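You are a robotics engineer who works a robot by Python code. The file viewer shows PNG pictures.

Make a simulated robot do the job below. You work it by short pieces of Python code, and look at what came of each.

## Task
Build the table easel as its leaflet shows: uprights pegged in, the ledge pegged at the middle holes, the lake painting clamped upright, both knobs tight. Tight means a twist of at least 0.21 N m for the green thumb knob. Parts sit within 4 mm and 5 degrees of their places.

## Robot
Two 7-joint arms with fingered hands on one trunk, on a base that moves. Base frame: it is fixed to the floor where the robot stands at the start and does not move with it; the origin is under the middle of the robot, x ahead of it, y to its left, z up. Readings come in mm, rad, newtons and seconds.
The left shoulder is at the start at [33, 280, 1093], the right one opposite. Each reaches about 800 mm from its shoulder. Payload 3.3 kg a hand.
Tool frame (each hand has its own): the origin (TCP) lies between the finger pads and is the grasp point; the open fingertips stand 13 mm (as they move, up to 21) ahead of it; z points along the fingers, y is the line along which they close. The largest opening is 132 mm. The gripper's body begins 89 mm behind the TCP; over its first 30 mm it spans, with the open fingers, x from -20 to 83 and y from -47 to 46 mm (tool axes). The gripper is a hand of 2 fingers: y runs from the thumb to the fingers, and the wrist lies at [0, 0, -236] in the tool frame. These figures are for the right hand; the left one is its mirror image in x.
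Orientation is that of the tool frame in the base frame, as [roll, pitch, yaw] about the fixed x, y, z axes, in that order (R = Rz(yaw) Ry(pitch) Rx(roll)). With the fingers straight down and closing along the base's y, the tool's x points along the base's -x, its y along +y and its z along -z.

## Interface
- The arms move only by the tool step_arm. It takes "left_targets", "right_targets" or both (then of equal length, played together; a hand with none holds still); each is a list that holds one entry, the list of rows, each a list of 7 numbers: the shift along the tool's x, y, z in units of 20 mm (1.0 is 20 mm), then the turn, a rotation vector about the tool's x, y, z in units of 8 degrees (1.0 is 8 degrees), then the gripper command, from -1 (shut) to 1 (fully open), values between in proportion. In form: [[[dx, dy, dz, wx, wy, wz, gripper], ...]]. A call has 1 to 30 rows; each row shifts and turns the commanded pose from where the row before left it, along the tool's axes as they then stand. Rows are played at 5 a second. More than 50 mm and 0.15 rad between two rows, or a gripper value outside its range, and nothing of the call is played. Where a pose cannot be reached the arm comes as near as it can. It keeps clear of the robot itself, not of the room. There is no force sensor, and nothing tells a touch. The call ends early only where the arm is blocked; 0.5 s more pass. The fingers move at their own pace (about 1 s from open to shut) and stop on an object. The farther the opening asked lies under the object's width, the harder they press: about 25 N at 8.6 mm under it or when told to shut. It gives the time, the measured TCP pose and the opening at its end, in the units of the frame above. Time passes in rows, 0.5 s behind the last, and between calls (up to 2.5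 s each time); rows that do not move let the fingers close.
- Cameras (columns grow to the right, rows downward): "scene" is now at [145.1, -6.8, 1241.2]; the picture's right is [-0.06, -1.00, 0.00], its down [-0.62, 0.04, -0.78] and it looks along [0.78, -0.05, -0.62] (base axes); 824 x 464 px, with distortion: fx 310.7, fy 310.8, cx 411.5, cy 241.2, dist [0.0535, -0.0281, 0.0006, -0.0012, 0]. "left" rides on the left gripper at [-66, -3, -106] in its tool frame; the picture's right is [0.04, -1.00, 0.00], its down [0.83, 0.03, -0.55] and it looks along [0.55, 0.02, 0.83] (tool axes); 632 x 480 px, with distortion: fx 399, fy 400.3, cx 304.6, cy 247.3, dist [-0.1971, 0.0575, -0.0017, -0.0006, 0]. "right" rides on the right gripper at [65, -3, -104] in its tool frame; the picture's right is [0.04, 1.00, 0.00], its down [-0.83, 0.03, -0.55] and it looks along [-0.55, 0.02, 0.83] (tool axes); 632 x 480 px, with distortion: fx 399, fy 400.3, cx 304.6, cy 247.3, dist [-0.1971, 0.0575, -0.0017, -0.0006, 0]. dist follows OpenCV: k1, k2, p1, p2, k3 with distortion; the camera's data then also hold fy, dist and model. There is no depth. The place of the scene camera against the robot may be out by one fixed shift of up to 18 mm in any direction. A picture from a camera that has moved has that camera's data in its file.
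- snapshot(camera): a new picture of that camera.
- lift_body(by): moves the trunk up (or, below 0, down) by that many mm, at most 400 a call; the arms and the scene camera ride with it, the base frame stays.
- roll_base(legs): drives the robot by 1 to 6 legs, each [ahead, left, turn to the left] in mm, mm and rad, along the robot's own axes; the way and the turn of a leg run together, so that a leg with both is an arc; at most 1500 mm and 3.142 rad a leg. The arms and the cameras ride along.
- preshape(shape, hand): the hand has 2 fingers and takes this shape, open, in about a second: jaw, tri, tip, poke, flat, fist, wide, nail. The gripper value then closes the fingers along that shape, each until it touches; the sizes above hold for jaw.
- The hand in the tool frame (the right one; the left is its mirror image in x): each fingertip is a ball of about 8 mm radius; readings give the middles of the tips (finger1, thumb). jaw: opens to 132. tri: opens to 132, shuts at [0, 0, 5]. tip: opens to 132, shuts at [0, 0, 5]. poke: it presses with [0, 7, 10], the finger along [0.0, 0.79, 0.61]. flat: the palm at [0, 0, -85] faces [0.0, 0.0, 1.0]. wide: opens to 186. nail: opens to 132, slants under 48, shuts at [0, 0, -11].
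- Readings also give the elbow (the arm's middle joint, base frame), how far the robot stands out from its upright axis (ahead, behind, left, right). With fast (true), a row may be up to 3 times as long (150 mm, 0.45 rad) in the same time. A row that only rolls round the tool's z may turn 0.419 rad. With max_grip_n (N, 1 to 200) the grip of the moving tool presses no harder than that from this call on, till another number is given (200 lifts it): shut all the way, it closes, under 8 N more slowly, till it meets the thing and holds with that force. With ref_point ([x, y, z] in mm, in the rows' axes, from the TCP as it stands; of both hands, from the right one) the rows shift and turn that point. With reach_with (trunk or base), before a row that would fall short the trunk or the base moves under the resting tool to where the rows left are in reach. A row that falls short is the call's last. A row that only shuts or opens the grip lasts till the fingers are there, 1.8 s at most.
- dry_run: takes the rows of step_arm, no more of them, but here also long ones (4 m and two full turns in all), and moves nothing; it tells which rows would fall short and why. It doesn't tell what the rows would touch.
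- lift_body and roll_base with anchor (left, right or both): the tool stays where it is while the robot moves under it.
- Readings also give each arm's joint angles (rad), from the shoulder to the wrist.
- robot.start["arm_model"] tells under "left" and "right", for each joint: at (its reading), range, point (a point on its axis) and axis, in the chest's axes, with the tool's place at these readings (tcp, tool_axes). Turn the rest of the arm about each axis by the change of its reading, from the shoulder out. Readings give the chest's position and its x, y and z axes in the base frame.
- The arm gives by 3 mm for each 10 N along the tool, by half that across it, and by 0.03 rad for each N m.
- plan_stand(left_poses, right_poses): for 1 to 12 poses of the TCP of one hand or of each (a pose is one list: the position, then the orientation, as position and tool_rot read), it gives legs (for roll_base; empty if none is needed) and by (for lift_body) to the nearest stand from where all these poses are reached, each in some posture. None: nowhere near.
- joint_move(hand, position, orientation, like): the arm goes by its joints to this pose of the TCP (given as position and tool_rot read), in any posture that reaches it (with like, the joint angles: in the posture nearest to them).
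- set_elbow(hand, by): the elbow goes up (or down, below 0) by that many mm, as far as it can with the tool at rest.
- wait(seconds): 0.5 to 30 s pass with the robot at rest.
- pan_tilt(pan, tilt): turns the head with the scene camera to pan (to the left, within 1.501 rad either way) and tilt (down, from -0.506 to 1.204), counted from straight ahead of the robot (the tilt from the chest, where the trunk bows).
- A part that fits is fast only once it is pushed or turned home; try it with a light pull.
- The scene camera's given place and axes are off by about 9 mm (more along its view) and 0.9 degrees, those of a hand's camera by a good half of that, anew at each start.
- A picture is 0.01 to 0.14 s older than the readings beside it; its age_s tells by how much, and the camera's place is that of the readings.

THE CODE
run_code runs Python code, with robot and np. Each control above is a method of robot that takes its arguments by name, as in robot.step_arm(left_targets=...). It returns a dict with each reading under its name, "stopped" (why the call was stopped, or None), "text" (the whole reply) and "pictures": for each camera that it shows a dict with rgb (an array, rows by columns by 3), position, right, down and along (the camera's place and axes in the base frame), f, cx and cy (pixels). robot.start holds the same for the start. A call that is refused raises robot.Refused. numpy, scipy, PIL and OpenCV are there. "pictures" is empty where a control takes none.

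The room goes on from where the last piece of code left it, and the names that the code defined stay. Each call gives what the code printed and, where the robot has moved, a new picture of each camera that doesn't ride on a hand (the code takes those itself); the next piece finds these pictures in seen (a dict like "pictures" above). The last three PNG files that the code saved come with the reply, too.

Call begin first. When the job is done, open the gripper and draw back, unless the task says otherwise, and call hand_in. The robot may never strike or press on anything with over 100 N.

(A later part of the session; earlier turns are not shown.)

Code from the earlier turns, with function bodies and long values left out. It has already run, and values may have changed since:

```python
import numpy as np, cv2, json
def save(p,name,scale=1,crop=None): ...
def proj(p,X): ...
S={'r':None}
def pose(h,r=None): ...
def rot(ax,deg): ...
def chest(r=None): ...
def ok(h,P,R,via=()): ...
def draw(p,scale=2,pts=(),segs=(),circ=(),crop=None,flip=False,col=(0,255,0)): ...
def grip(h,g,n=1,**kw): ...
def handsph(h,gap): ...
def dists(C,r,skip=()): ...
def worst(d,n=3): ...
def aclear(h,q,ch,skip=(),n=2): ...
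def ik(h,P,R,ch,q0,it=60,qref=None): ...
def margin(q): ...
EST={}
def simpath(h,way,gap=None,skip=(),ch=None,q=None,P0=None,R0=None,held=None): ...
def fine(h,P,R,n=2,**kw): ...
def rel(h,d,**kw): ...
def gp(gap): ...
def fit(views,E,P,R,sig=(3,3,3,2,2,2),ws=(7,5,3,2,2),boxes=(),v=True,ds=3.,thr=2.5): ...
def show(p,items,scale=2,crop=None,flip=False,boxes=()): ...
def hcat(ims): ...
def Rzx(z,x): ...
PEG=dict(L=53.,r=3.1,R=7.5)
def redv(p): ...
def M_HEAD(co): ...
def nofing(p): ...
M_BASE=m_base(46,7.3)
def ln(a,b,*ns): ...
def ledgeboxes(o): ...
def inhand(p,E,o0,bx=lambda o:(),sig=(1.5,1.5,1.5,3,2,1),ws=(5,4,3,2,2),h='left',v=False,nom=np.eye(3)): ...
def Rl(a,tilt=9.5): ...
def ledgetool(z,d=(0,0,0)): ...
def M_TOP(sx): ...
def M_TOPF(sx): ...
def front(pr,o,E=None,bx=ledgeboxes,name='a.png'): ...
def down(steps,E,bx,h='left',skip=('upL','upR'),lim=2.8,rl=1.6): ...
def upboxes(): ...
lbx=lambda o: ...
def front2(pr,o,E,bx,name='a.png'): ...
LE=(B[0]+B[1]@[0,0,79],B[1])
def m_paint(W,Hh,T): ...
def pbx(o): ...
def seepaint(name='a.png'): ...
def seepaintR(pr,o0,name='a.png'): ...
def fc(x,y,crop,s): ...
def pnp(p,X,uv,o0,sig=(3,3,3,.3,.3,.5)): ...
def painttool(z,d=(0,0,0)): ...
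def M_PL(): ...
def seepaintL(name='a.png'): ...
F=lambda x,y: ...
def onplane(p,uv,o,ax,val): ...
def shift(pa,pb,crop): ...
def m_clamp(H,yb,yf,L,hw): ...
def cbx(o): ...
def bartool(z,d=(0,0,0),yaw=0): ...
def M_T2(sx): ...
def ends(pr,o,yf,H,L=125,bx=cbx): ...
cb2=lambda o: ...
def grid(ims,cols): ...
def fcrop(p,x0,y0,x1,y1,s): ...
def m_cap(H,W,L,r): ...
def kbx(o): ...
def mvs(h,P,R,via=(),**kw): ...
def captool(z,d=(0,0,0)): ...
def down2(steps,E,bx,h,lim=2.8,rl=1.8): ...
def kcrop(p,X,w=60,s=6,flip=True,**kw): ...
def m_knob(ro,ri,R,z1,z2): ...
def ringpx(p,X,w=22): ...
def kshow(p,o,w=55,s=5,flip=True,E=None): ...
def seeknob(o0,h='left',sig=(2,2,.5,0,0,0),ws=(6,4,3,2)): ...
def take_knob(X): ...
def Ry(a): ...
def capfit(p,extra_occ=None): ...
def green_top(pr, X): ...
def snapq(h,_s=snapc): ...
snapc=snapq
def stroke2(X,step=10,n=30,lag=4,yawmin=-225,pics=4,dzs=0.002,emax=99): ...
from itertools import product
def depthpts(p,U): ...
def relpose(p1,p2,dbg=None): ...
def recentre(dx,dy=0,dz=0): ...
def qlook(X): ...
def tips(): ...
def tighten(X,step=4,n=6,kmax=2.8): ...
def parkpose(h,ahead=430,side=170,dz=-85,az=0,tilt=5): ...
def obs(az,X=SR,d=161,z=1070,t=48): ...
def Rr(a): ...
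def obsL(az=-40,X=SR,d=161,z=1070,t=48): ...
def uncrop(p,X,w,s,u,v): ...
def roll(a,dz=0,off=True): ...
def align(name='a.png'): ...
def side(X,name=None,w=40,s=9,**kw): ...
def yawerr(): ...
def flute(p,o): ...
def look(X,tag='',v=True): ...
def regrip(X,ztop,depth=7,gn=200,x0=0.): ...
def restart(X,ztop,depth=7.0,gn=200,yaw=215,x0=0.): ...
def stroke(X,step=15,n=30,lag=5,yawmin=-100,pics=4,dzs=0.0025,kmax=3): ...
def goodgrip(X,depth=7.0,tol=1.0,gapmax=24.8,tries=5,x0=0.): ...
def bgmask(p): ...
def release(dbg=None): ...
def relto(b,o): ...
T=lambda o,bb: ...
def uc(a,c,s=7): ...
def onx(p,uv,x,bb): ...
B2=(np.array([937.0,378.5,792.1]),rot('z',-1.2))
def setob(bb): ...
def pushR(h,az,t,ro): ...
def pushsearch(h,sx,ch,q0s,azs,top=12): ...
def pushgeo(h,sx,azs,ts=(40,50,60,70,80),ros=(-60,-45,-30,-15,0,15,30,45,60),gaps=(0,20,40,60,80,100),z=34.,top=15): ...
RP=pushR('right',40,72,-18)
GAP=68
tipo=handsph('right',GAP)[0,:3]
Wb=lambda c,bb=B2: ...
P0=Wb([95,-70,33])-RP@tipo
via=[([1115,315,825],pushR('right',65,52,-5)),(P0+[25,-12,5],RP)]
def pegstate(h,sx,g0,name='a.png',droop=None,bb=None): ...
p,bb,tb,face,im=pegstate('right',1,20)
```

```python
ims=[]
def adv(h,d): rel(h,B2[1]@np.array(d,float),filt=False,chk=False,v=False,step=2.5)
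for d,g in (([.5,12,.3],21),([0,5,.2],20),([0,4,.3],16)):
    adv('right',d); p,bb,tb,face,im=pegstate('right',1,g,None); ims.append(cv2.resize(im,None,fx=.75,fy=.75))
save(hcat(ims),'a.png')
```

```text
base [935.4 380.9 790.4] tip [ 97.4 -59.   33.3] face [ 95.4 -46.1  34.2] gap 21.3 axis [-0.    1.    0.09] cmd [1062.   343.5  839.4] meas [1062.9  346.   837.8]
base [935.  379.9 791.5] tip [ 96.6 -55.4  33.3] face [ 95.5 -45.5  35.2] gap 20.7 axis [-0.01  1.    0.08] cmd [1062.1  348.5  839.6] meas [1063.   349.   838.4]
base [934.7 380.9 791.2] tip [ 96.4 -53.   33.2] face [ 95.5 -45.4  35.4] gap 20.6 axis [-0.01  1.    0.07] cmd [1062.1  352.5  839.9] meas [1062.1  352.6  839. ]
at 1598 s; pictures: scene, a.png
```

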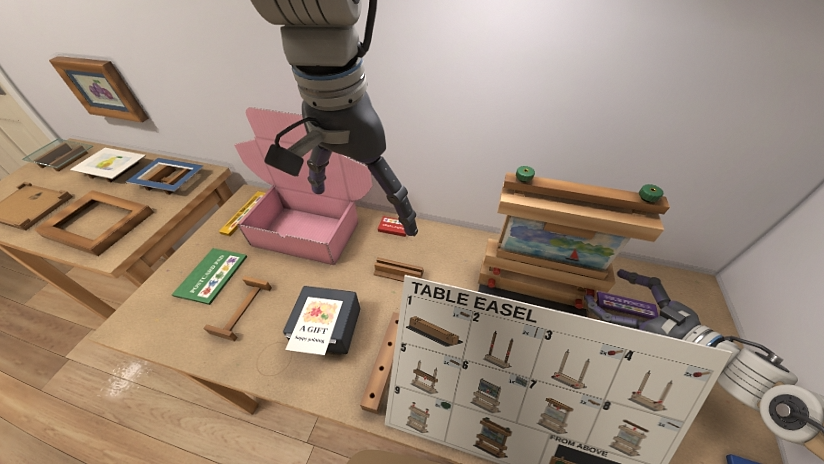

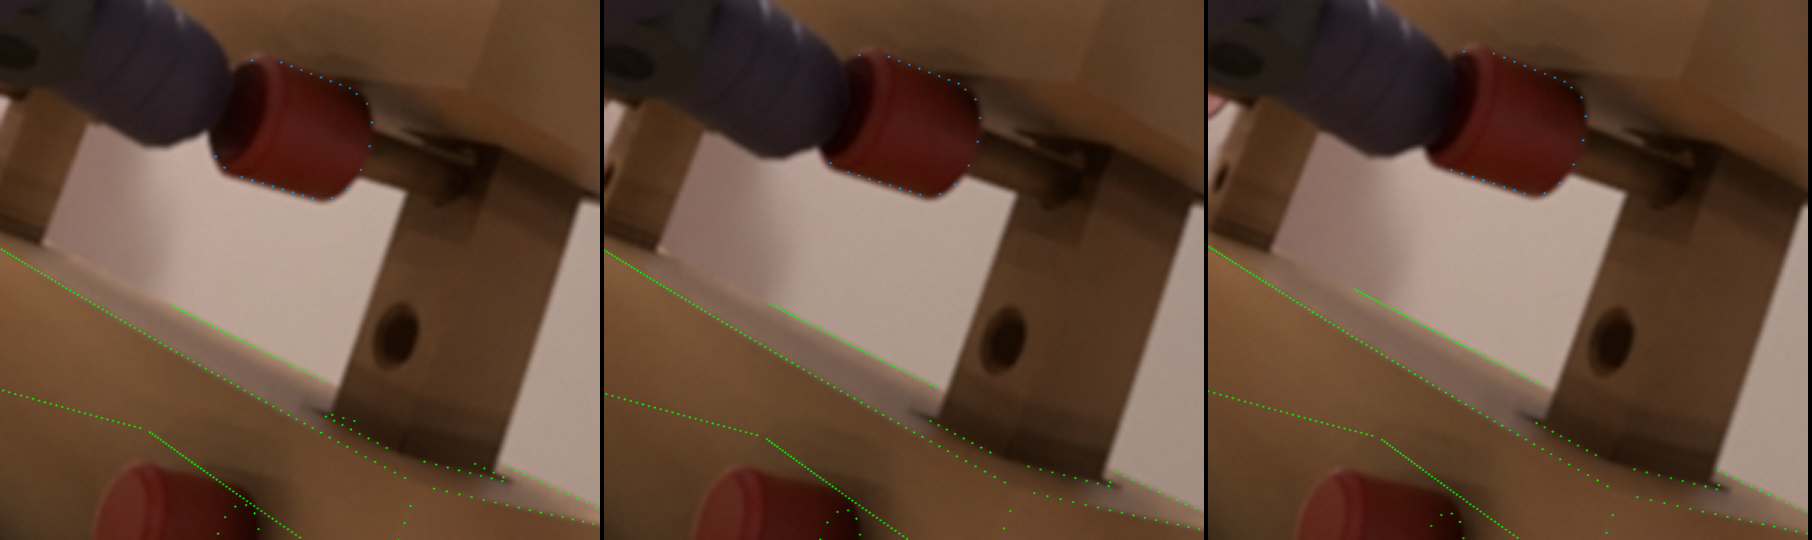

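```python
ims=[]
for d,g in (([-.3,2.5,.3],19),([0,2.5,.3],17),([0,2.5,.3],15)):
    adv('right',d); p,bb,tb,face,im=pegstate('right',1,g,None); ims.append(cv2.resize(im,None,fx=.75,fy=.75))
    print(S['r']['right_finger_gap'])
    if bb[0][1]>384 or face[1]<-9-16-g-3.5: break
save(hcat(ims),'a.png')
```

```text
base [933.8 380.  791.7] tip [ 95.5 -52.5  32.5] face [ 95.2 -45.3  35.6] gap 20.5 axis [-0.01  1.    0.07] cmd [1061.9  355.   840.2] meas [1061.2  353.   839. ]
71.2
base [935.5 379.8 791.4] tip [ 96.  -51.9  32.9] face [ 95.4 -44.6  36. ] gap 19.9 axis [-0.01  1.    0.07] cmd [1061.9  357.5  840.5] meas [1063.1  353.1  839. ]
71.5
base [933.9 380.3 792.6] tip [ 95.6 -51.6  32.9] face [ 95.3 -44.6  36. ] gap 19.8 axis [-0.01  1.    0.07] cmd [1062.   360.   840.8] meas [1061.2  354.5  840. ]
71.1
at 1600 s; pictures: scene, a.png
```

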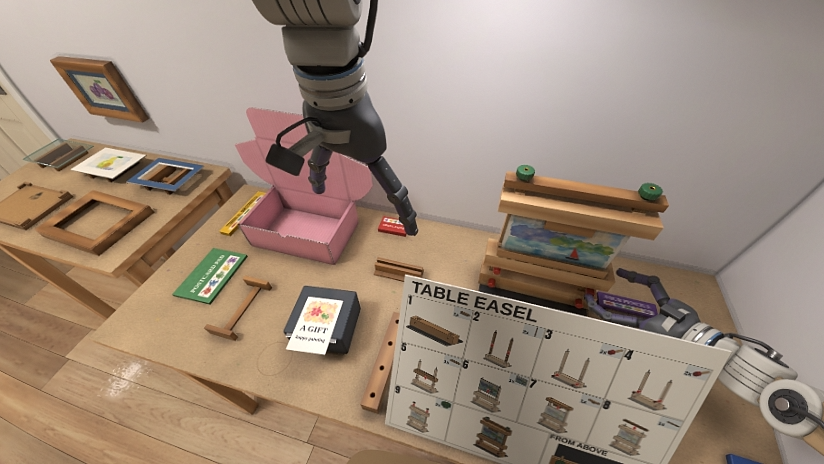

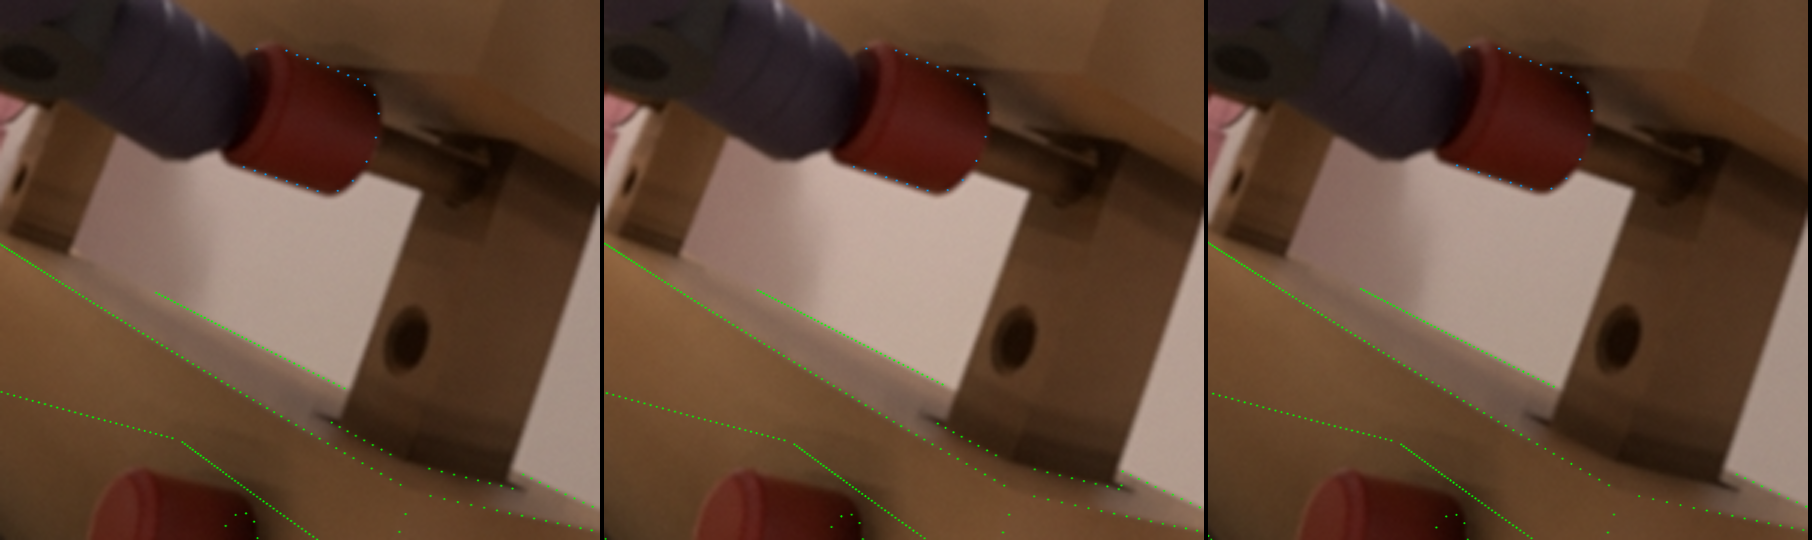

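```python
adv('right',[0,-22,-1]); p,bb,tb,face,im=pegstate('right',1,20)
def twoR(h,F,Tb,t):
    # hand pose with the front ball at F and the rear ball at Tb (base-part coordinates); t = tilt from vertical
    F=Wb(F); Tb=Wb(Tb); d=Tb-F; L=np.linalg.norm(d); d/=L; s=1 if h=='right' else -1
    y=-d if h=='right' else -d
    hz=np.cross([0,0,1],d)*s; hz/=np.linalg.norm(hz); dn=np.cross(hz,d)*s; dn*=-np.sign(dn[2])
    z=np.sin(np.radians(t))*hz+np.cos(np.radians(t))*dn; R=np.c_[np.cross(y,z),y,z]
    return (F+Tb)/2-5*z,R,L-16.6
for Tb,t in product(([119,-12,40],[121,-14,40],[121,-18,40]),(60,68,76)):
    P,R,g=twoR('right',[94,-53,34],Tb,t); hs=handsph('right',g)
    q=np.array(S['r']['right_joint angles']); out=[]
    for dy in (-8,21):
        Pp=P+B2[1]@[0,dy,0]; q,e=ik('right',Pp,R,chest(),q,it=40); C=hs[:,:3]@R.T+Pp
        out+=[round(e),round(margin(q),2),aclear('right',q,chest(),n=1)[0][:2],[w[:3] for w in worst(dists(C,hs[:,3],('pegMR','ledge')),1)]]
        dl=dists(C[:9],hs[:9,3])['ledge']; dr=[round(dists(C[j:j+1],hs[j:j+1,3])['ledge'][0],1) for j in range(9,14)]
    print(Tb,t,'gap',round(g),R[:,2].round(2),out,'front-ledge',round(dl[0],1),'rear-ledge',dr)
```

```text
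base [934.3 381.5 791.3] tip [ 98.  -63.5  34.1] face [ 96.  -43.1  35.2] gap 18.3 axis [-0.01  1.    0.09] cmd [1061.5  338.   839.8] meas [1061.9  340.7  839.3]
[119, -12, 40] 60 gap 32 [-0.7   0.52 -0.5 ] [0, np.float64(0.8), ('wallR', 58.2), [('upR', 6.5, 9)], 0, np.float64(0.59), ('leaf', 65.3), [('upR', 6.0, 9)]] front-ledge -0.1 rear-ledge [np.float64(-4.8), np.float64(-9.0), np.float64(-3.5), np.float64(2.0), np.float64(11.6)]
[119, -12, 40] 68 gap 32 [-0.76  0.54 -0.37] [0, np.float64(0.63), ('wallR', 73.0), [('upR', 6.5, 9)], 0, np.float64(0.37), ('leaf', 64.0), [('upR', 6.0, 9)]] front-ledge 0.5 rear-ledge [np.float64(-4.8), np.float64(-8.1), np.float64(-2.7), np.float64(3.2), np.float64(13.3)]
[119, -12, 40] 76 gap 32 [-0.8   0.55 -0.24] [0, np.float64(0.35), ('leaf', 69.8), [('upR', 6.5, 9)], 7, np.float64(-0.27), ('leaf', 14.7), [('upR', 6.0, 9)]] front-ledge 1.0 rear-ledge [np.float64(-4.8), np.float64(-7.3), np.float64(-2.1), np.float64(4.0), np.float64(14.6)]
[121, -14, 40] 60 gap 31 [-0.66  0.56 -0.5 ] [0, np.float64(0.88), ('wallR', 52.1), [('upR', 9.1, 9)], 0, np.float64(0.69), ('leaf', 63.0), [('upR', 7.7, 9)]] front-ledge -0.1 rear-ledge [np.float64(-4.8), np.float64(-7.0), np.float64(-1.5), np.float64(3.9), np.float64(13.5)]
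[121, -14, 40] 68 gap 31 [-0.72  0.58 -0.37] [0, np.float64(0.72), ('wallR', 65.0), [('upR', 9.1, 9)], 0, np.float64(0.51), ('leaf', 65.8), [('upR', 7.7, 9)]] front-ledge 0.5 rear-ledge [np.float64(-4.8), np.float64(-6.5), np.float64(-0.8), np.float64(5.1), np.float64(15.2)]
[121, -14, 40] 76 gap 31 [-0.77  0.59 -0.24] [0, np.float64(0.49), ('leaf', 72.0), [('upR', 9.1, 9)], 0, np.float64(0.15), ('leaf', 49.5), [('upR', 7.7, 9)]] front-ledge 1.1 rear-ledge [np.float64(-4.8), np.float64(-5.9), np.float64(-0.2), np.float64(5.9), np.float64(16.5)]
[121, -18, 40] 60 gap 28 [-0.63  0.6  -0.5 ] [0, np.float64(0.95), ('wallR', 47.3), [('upR', 11.3, 9)], 0, np.float64(0.79), ('leaf', 55.6), [('upR', 7.5, 9)]] front-ledge -0.0 rear-ledge [np.float64(-4.8), np.float64(-7.0), np.float64(-1.5), np.float64(3.9), np.float64(13.4)]
[121, -18, 40] 68 gap 28 [-0.69  0.62 -0.37] [0, np.float64(0.81), ('wallR', 58.9), [('upR', 11.3, 9)], 0, np.float64(0.63), ('leaf', 64.7), [('upR', 7.5, 9)]] front-ledge 0.5 rear-ledge [np.float64(-4.8), np.float64(-6.5), np.float64(-0.8), np.float64(5.0), np.float64(15.1)]
[121, -18, 40] 76 gap 28 [-0.74  0.63 -0.24] [0, np.float64(0.6), ('leaf', 69.2), [('upR', 11.3, 9)], 0, np.float64(0.36), ('leaf', 57.6), [('upR', 7.5, 9)]] front-ledge 1.1 rear-ledge [np.float64(-4.8), np.float64(-5.9), np.float64(-0.2), np.float64(5.9), np.float64(16.4)]
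at 1603 s; pictures: scene, a.png
```

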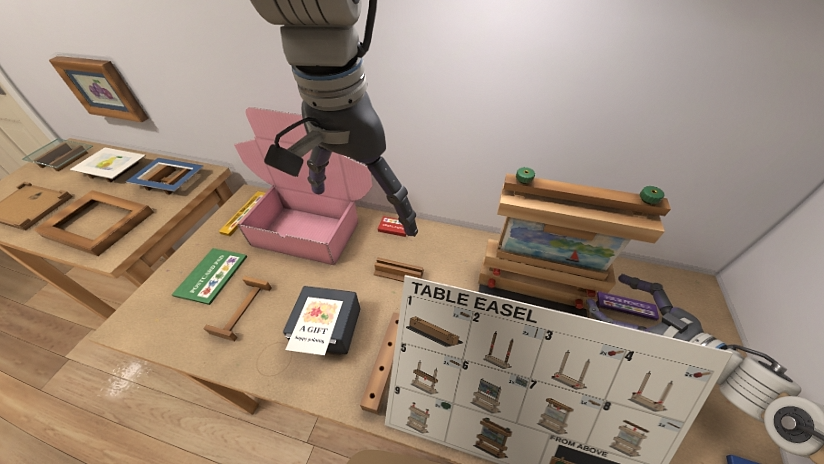

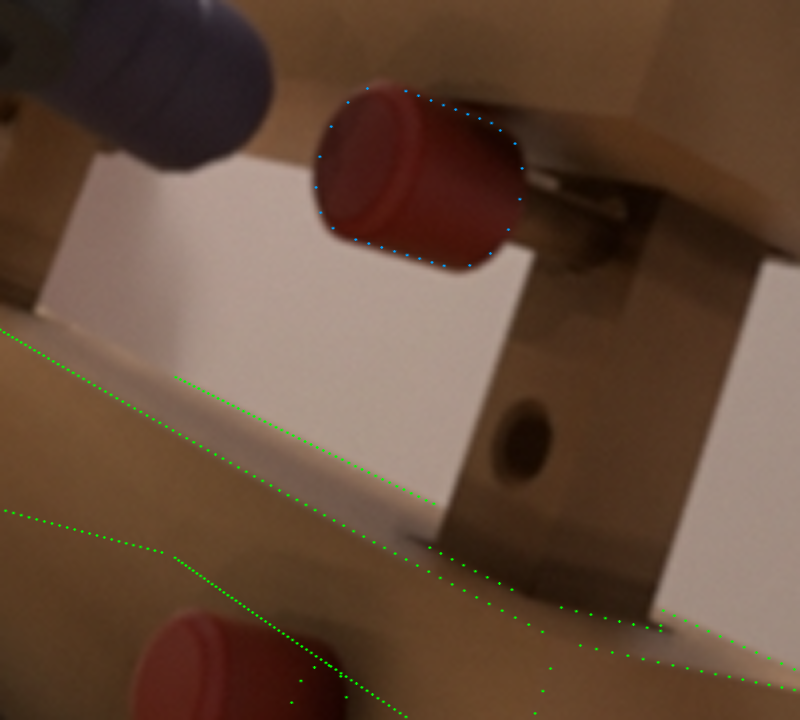

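```python
PT2,RT2,g2=twoR('right',[94,-52,34],[121,-14,39.5],68); print(PT2,g2)
off=lambda d:PT2+B2[1]@np.array(d,float)
mvs('right',EST['right'][0]+[16,-10,-8],RP,step=6,minh=6,mina=25)
grip('right',gp(g2),n=2); print(S['r']['right_fingertips'],S['r']['right_finger_gap'])
print(simpath('right',[(off([20,-10,-11]),RT2),(off([0,-8,-11]),RT2)]))
mvs('right',off([20,-10,-11]),RT2,step=6,astep=3,minh=3,mina=25)
def pegstate(h,sx,g0,name='a.png',droop=None,bb=None):
    p=snapc(h); P,R=p['poses'][h]
    bb=fit([p],M_BASE,*(bb or B2),sig=(2,2,2,.4,.4,.8),ws=(7,5,3,2,2),boxes=lbx(LE),v=False)
    tips=np.array(S['r'][h+'_fingertips']); t=(tips@R.T+P-bb[0])@bb[1]; t=t[t[:,1].argsort()]
    a=np.radians(5.5 if droop is None else droop); u0=(bb[0]+bb[1]@[sx*95,-9-PEG['H']-g0,37.6-np.sin(a)*(g0+8)],bb[1]@rot('x',np.degrees(a))@Rzx([0,1,0],[1,0,0]))
    u=fit([redv(nofing(p))],M_HEAD,*u0,sig=(1,5,2,2,0,2),ws=(8,5,3,2),v=False); c=bb[1].T@(u[0]-bb[0]); ax=bb[1].T@u[1][:,2]
    face=c-PEG['H']*ax
    print('base',bb[0].round(1),'front',t[0].round(1),'rear',t[1].round(1),'face',face.round(1),'gap %.1f'%(-9-PEG['H']-c[1]),'lag',(EST[h][0]-P).round(1),S['r'][h+'_finger_gap'])
    uv=proj(p,bb[0]+bb[1]@[sx*100,-25,30])[0]
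    im=show(p,[(M_BASE,*bb),(M_HEAD,*u)],3,flip=True,crop=(uv[0]-125,uv[1]-105,uv[0]+125,uv[1]+95),boxes=lbx(LE))
    if name: save(im,name)
    return p,bb,t,face,im
p,bb,tb,face,im=pegstate('right',1,18)
```

```text
[1047.377  340.316  830.71 ] 30.338789929012847
right at [1076.8  329.2  834.1] dev [-0.7  1.2  2.3] [ 2.  3. -1.] gap 68.8 q [ 0.46  0.89 -1.15  1.17  0.2   0.44 -0.9 ] arm [('wallR', 48.0, 7)]
[[0.1, 21.4, 5.4], [-0.2, -24.0, 5.3]] 30.1
{'hand': [('ledge', 3.5, 10), ('pegMR', 6.3, 0), ('upR', 9.2, 9)], 'arm': [('wallR', 55.2, 7), ('leaf', 70.2, 12)], 'err': np.float64(0.0), 'margin': np.float64(0.62), 'q': array([ 0.626,  0.788, -1.23 ,  0.965, -0.031,  0.603, -0.813])}
right at [1068.1  329.7  820.9] dev [ 0.9 -0.2  1.2] [ 4.  1. -3.] gap 30.5 q [ 0.61  0.83 -1.22  0.96 -0.02  0.65 -0.81] arm [('wallR', 63.0, 7)]
base [934.4 381.2 792.2] front [116.9 -62.7  24.3] rear [144.4 -24.6  29.6] face [ 95.6 -42.6  35.8] gap 17.9 lag [-0.5 -2.4  0.8] 30.5
at 1607 s; pictures: scene, a.png
```

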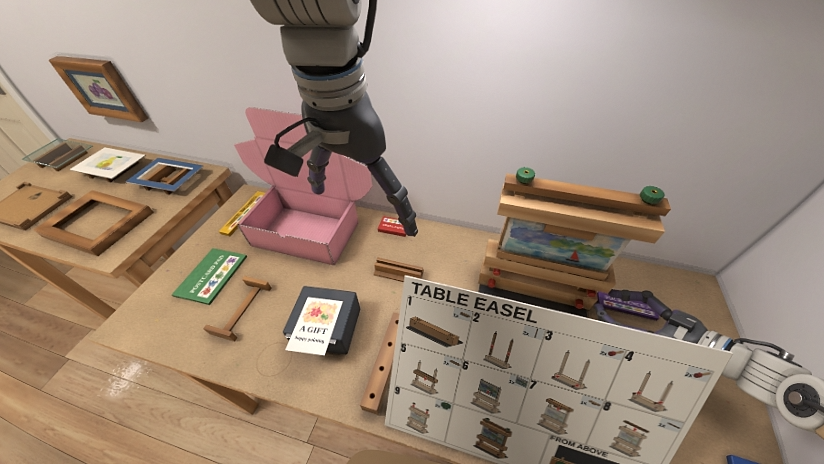

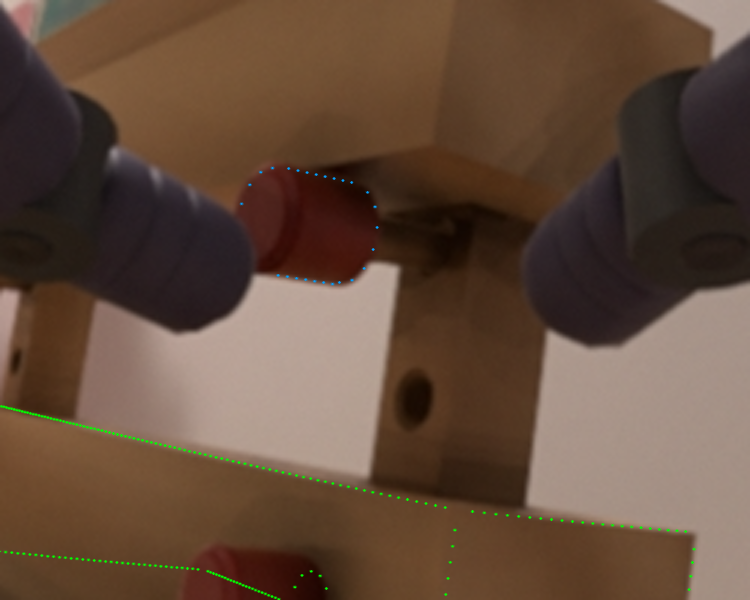

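```python
ims=[]
for d in ([-21.5,5,-1],[0,1,5],[0,1,3],[0,1,2.5]):
    rel('right',B2[1]@np.array(d,float),filt=False,chk=False,v=False,step=3); p,bb,tb,face,im=pegstate('right',1,18,None); ims.append(im)
save(grid(ims,2),'a.png')
```

```text
base [934.7 379.1 793.6] front [ 94.6 -57.3  22.7] rear [122.  -19.2  27.9] face [ 95.8 -42.4  35.8] gap 17.6 lag [ 0.1 -0.6  0. ] 30.5
base [933.8 380.5 792.8] front [ 94.8 -55.7  27.5] rear [122.2 -17.7  32.8] face [ 95.6 -42.5  35.7] gap 17.7 lag [ 0.7 -2.4  1.1] 30.5
base [933.8 379.9 791.8] front [ 95.  -54.9  29. ] rear [122.5 -16.9  34.2] face [ 96.1 -42.6  36.3] gap 17.8 lag [ 0.4 -1.6  3.7] 30.4
base [935.3 380.5 793.6] front [ 94.7 -54.1  31.6] rear [122.2 -16.   36.8] face [ 95.1 -41.4  37.3] gap 16.6 lag [-0.8 -1.9  2. ] 30.4
at 1610 s; pictures: scene, a.png
```

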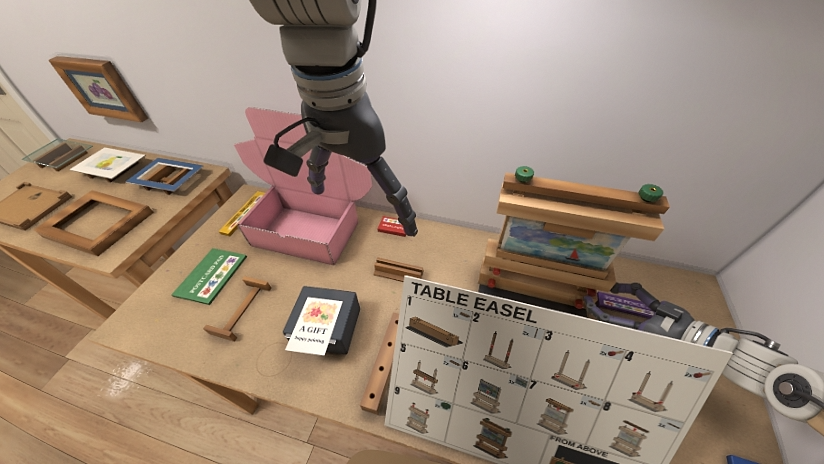

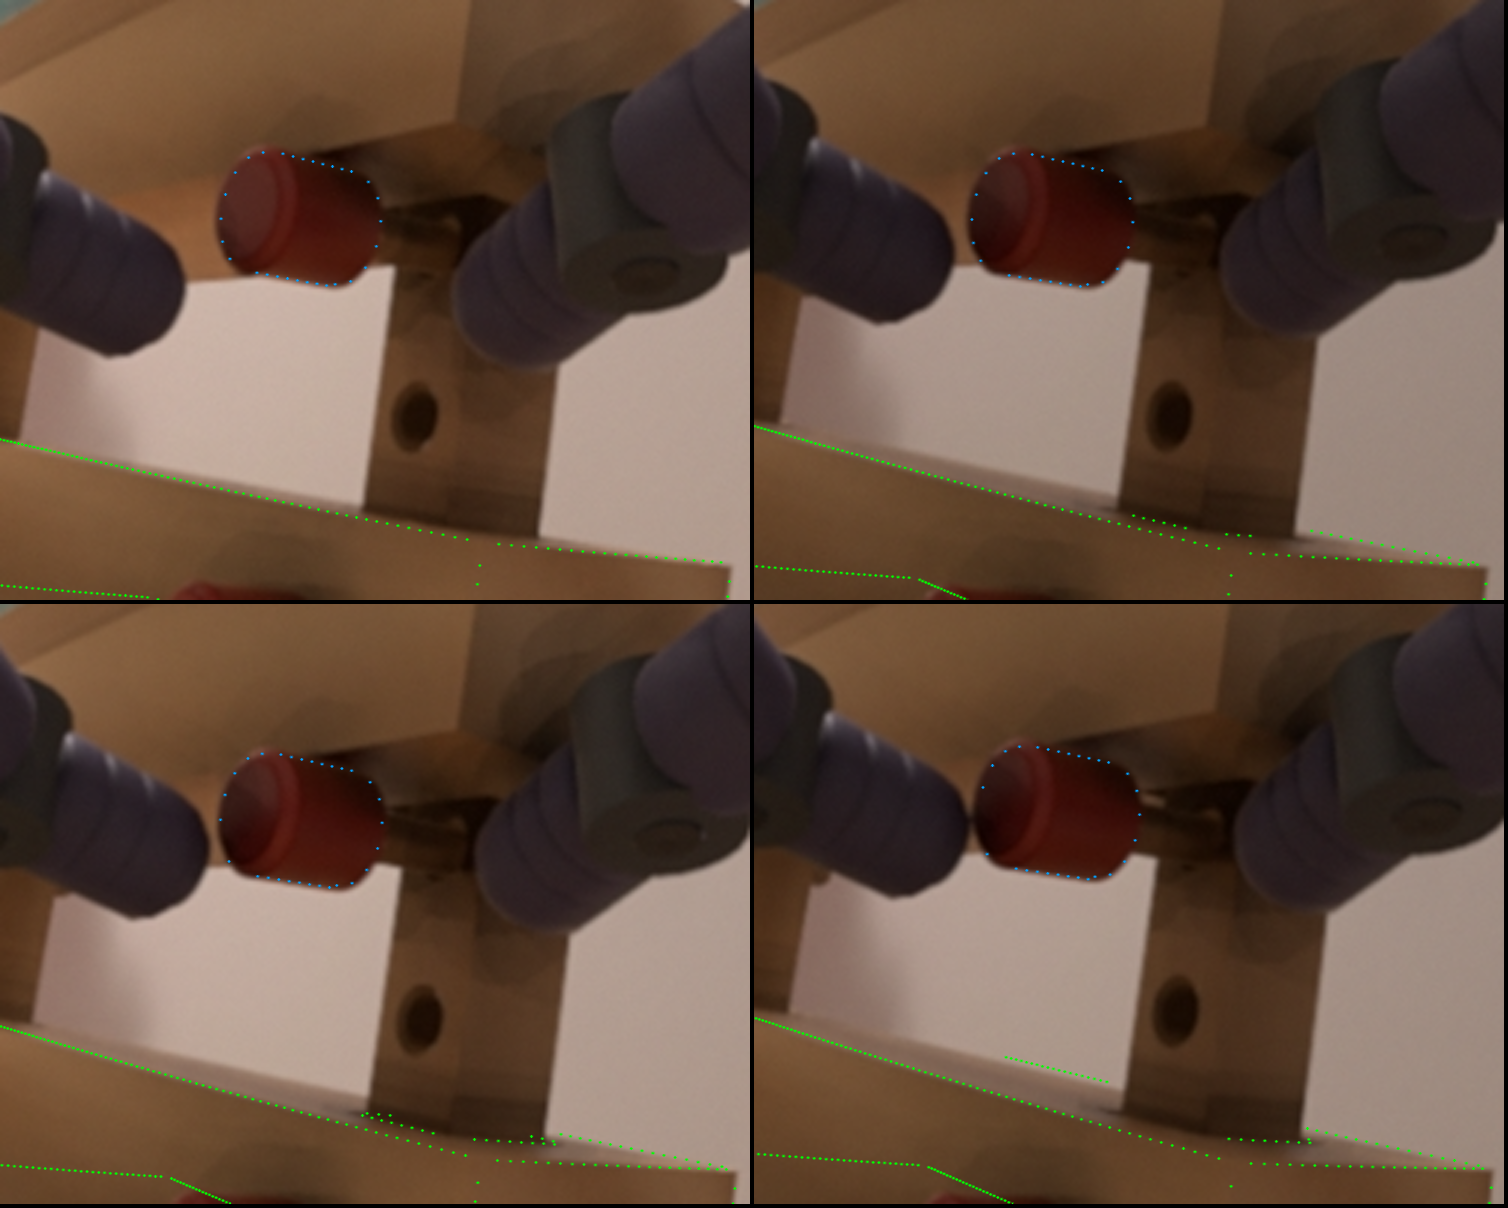

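```python
ims=[]
for d,g in (([0,0,2.5],17),([0,4,.3],16),([0,3,.2],14),([0,3,.2],11)):
    rel('right',B2[1]@np.array(d,float),filt=False,chk=False,v=False,step=2); p,bb,tb,face,im=pegstate('right',1,g,None); ims.append(im)
    if (EST['right'][0]-pose('right')[0])[1]>3: break
save(grid(ims,2),'a.png')
```

```text
base [935.4 381.1 791.3] front [ 94.9 -55.   34.9] rear [123.3 -16.8  39.8] face [ 95.5 -41.8  37.9] gap 17.0 lag [-0.8 -1.7  2.4] 31.0
base [933.9 382.2 791.7] front [ 95.2 -52.3  34.7] rear [122.8 -13.5  40. ] face [ 95.7 -39.9  38. ] gap 15.1 lag [ 0.3 -2.7  1.9] 30.3
base [933.7 380.1 791.6] front [ 94.9 -49.3  34.8] rear [123.8  -9.3  40.7] face [ 95.1 -36.6  38.2] gap 11.9 lag [ 0.9 -0.5  2. ] 30.7
base [935.  380.6 791.1] front [ 95.2 -45.6  35.2] rear [124.1  -5.6  41.1] face [ 95.  -34.5  36.4] gap 9.7 lag [-0.8 -1.7  2.4] 31.0
at 1614 s; pictures: scene, a.png
```

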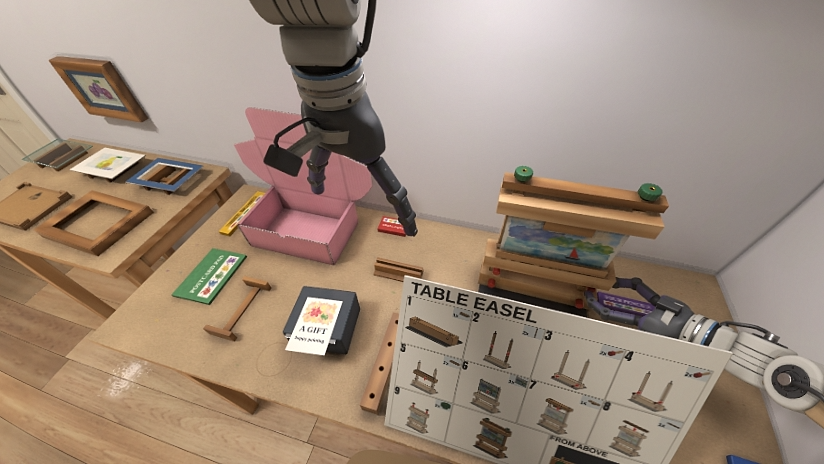

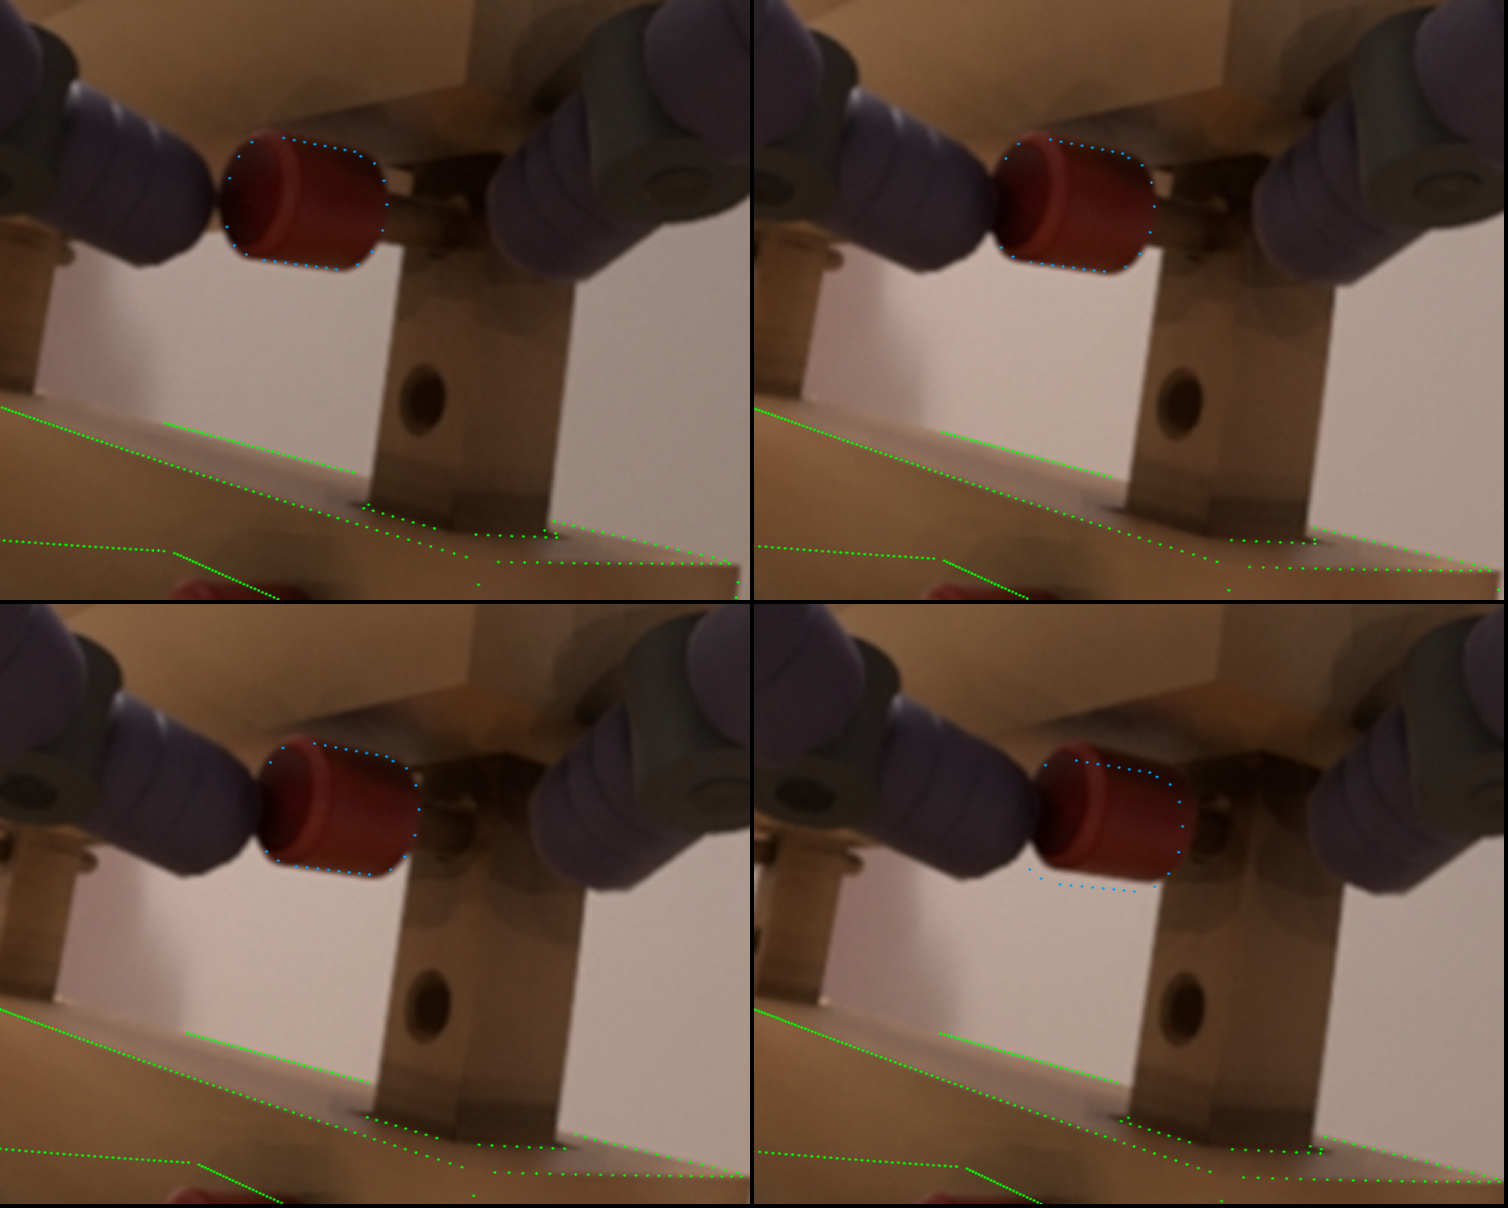

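```python
ims=[]
for d,g in (([-1,3,.1],6),([-.5,3,.1],3),([0,3,0],1),([0,2,0],0)):
    rel('right',B2[1]@np.array(d,float),filt=False,chk=False,v=False,step=2); p,bb,tb,face,im=pegstate('right',1,g,None,droop=-3); ims.append(im)
    if (EST['right'][0]-pose('right')[0])[1]>3: break
save(grid(ims,2),'a.png')
```

```text
base [935.9 381.1 790.4] front [ 95.2 -42.7  35.2] rear [123.   -3.7  40.5] face [ 94.7 -30.   39.4] gap 5.2 lag [-2.6 -2.1  3. ] 30.6
base [935.6 380.4 792.4] front [ 94.9 -39.3  35.5] rear [122.7  -0.3  40.7] face [ 94.7 -27.3  39.4] gap 2.5 lag [-2.6 -1.7  1.4] 31.0
base [935.  380.5 791.2] front [ 94.5 -36.6  35.4] rear [122.3   2.4  40.5] face [ 94.5 -24.6  39.1] gap -0.1 lag [-1.4 -1.2  2.5] 31.0
base [934.6 380.4 791.1] front [ 94.2 -34.7  35.2] rear [122.    4.4  40.5] face [ 94.4 -24.5  39.6] gap -0.2 lag [-0.7 -1.2  2.5] 31.1
at 1618 s; pictures: scene, a.png
```

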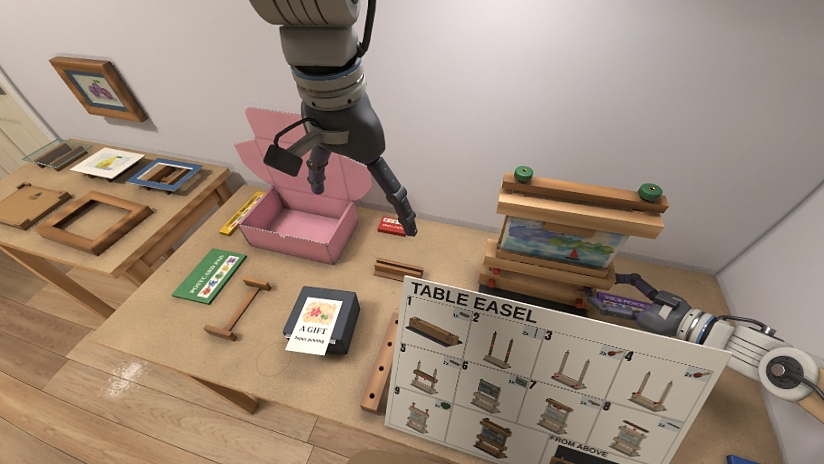

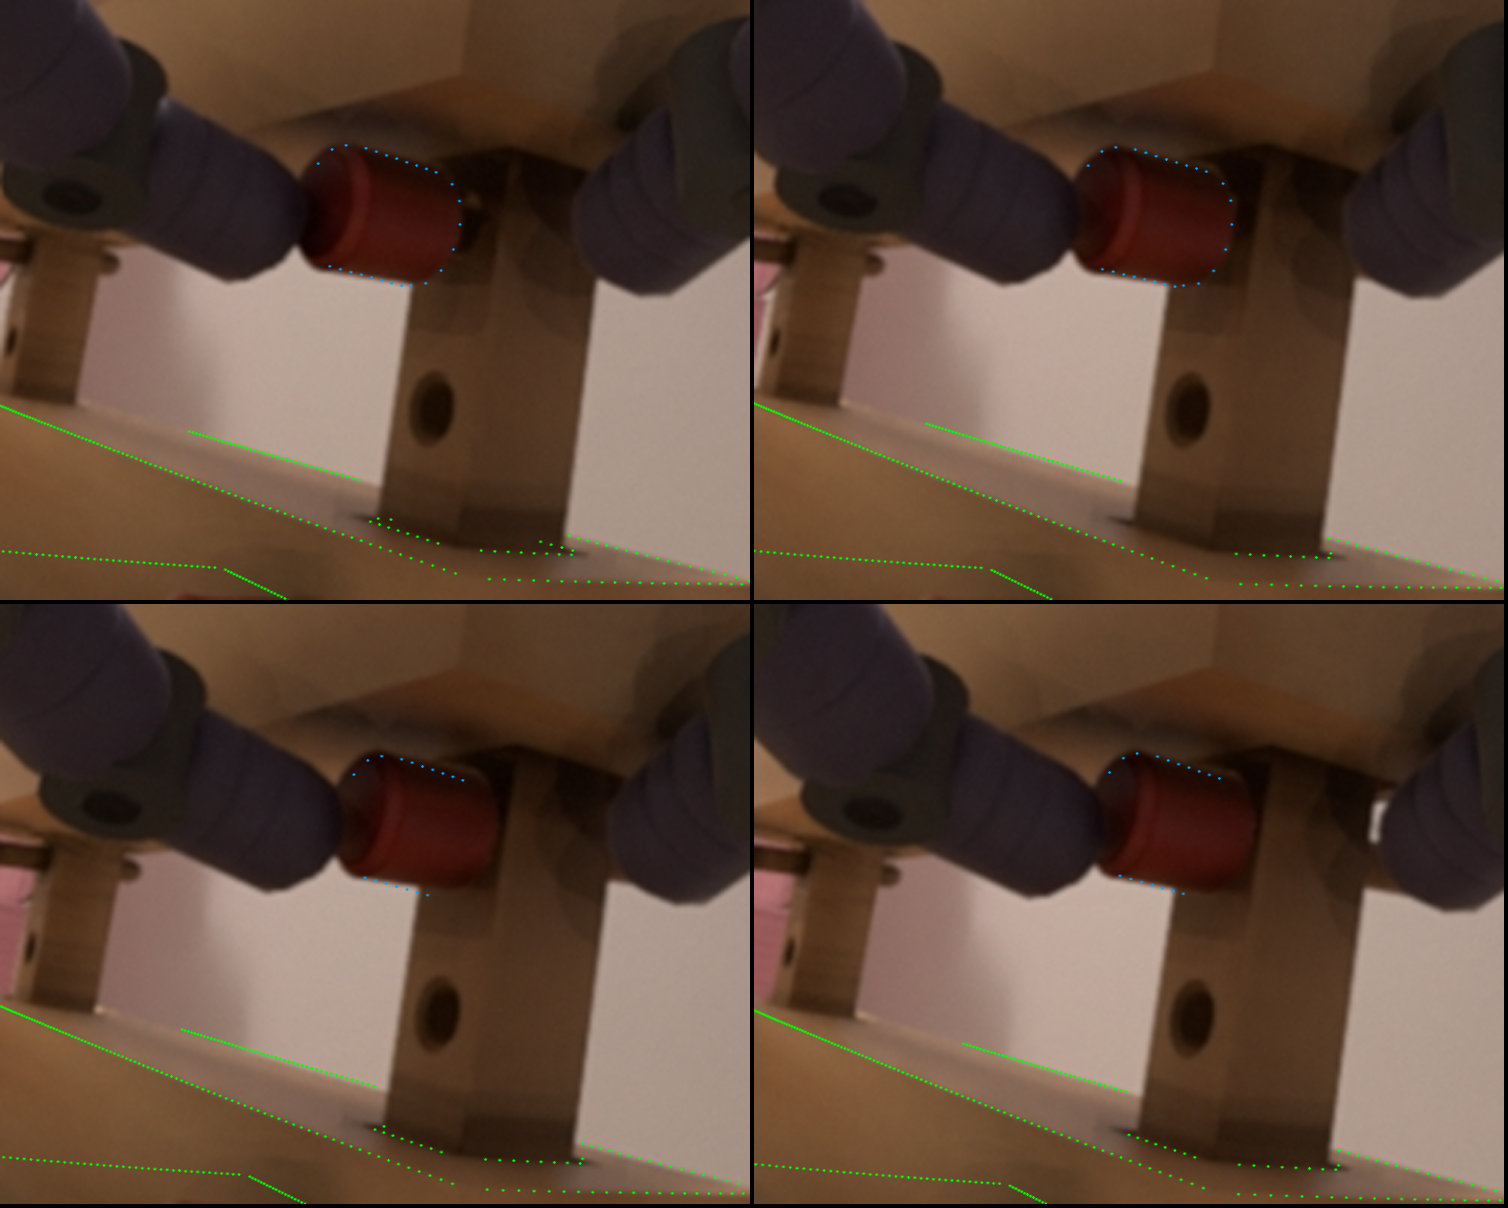

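```python
ims=[]
for d in ([0,1.3,0],[0,1.3,0]):
    rel('right',B2[1]@np.array(d,float),filt=False,chk=False,v=False,step=2); p,bb,tb,face,im=pegstate('right',1,0,None,droop=-3)
    uv=proj(p,bb[0]+bb[1]@[98,-15,35])[0]; ims.append(draw(p,6,flip=True,crop=(uv[0]-65,uv[1]-50,uv[0]+65,uv[1]+50)))
save(hcat(ims),'a.png')
```

```text
base [934.6 380.  791.6] front [ 93.1 -33.3  34. ] rear [121.9   5.2  40.4] face [ 94.8 -25.2  39.8] gap 0.4 lag [-0.7 -0.2  2.2] 31.9
base [933.9 380.4 791.5] front [ 93.9 -34.2  35.1] rear [122.6   4.9  40.8] face [ 94.8 -24.9  40.4] gap 0.1 lag [-0.6  0.6  2. ] 33.2
at 1619 s; pictures: scene, a.png
```

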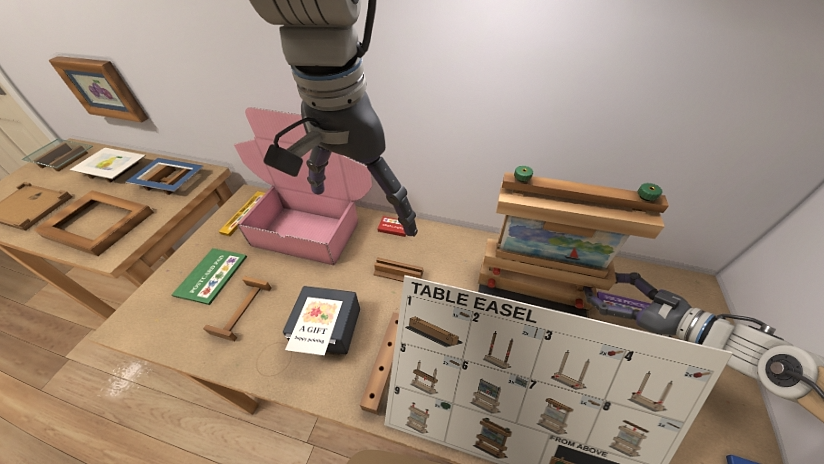

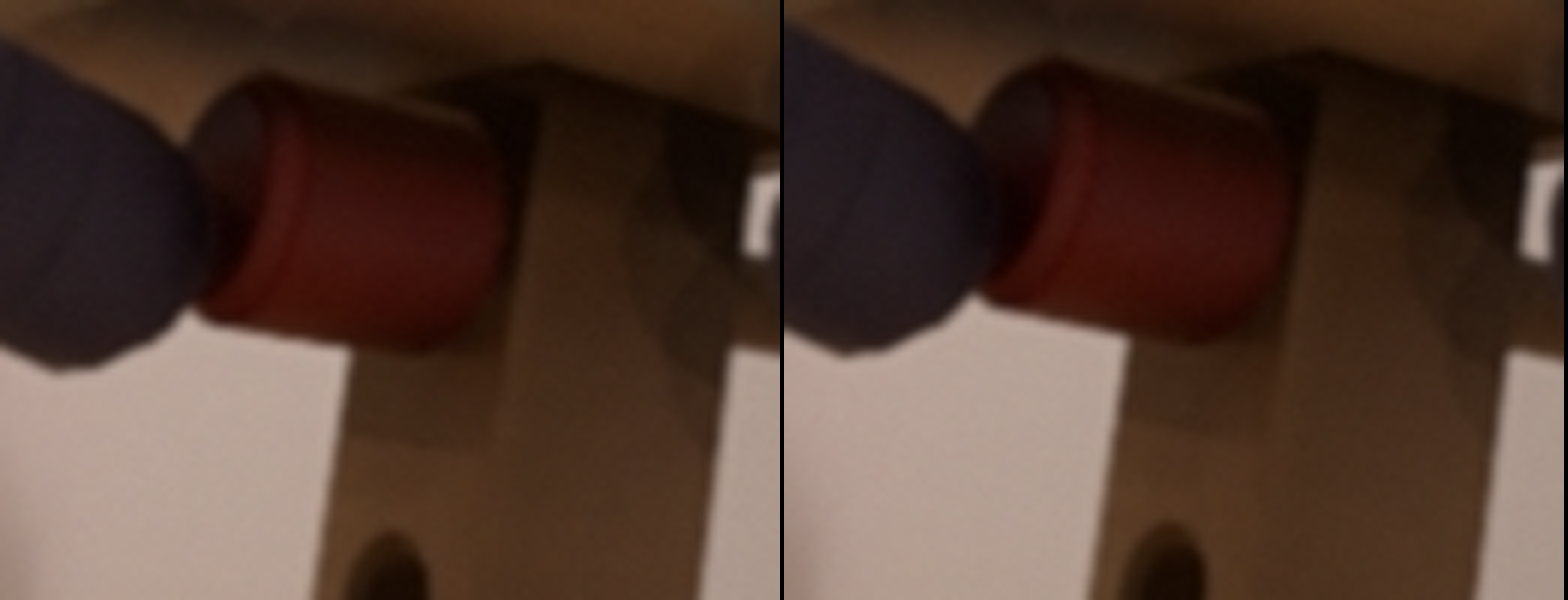

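```python
ims=[]
for d in ([0,-3,0],[0,-1,-5],[0,-1,-7],[8,-18,0]):
    rel('right',B2[1]@np.array(d,float),filt=False,chk=False,v=False,step=1.5 if d[0]==0 else 4); p,bb,tb,face,im=pegstate('right',1,0.5,None,droop=0); ims.append(im)
save(grid(ims,2),'a.png'); pR1=p
```

```text
base [933.6 380.6 791.5] front [ 95.  -35.   36.2] rear [122.2   3.6  41.3] face [ 94.1 -24.5  40.4] gap -0.3 lag [-0.1 -1.   1.3] 32.4
base [935.  378.2 791.4] front [ 93.3 -33.4  30.8] rear [120.5   4.2  36. ] face [ 94.5 -25.1  37. ] gap 0.3 lag [ 0.3 -0.5  2.3] 30.6
base [936.2 379.4 793. ] front [ 91.8 -35.9  23.2] rear [120.9   3.4  30.1] face [ 95.3 -25.7  36.9] gap 0.9 lag [-0.4 -1.1  1.1] 32.0
base [935.2 380.4 791.8] front [100.6 -55.   24.7] rear [130.  -16.   31.6] face [ 95.1 -26.3  37. ] gap 1.5 lag [-0.6 -1.8  0.9] 32.3
at 1624 s; pictures: scene, a.png
```

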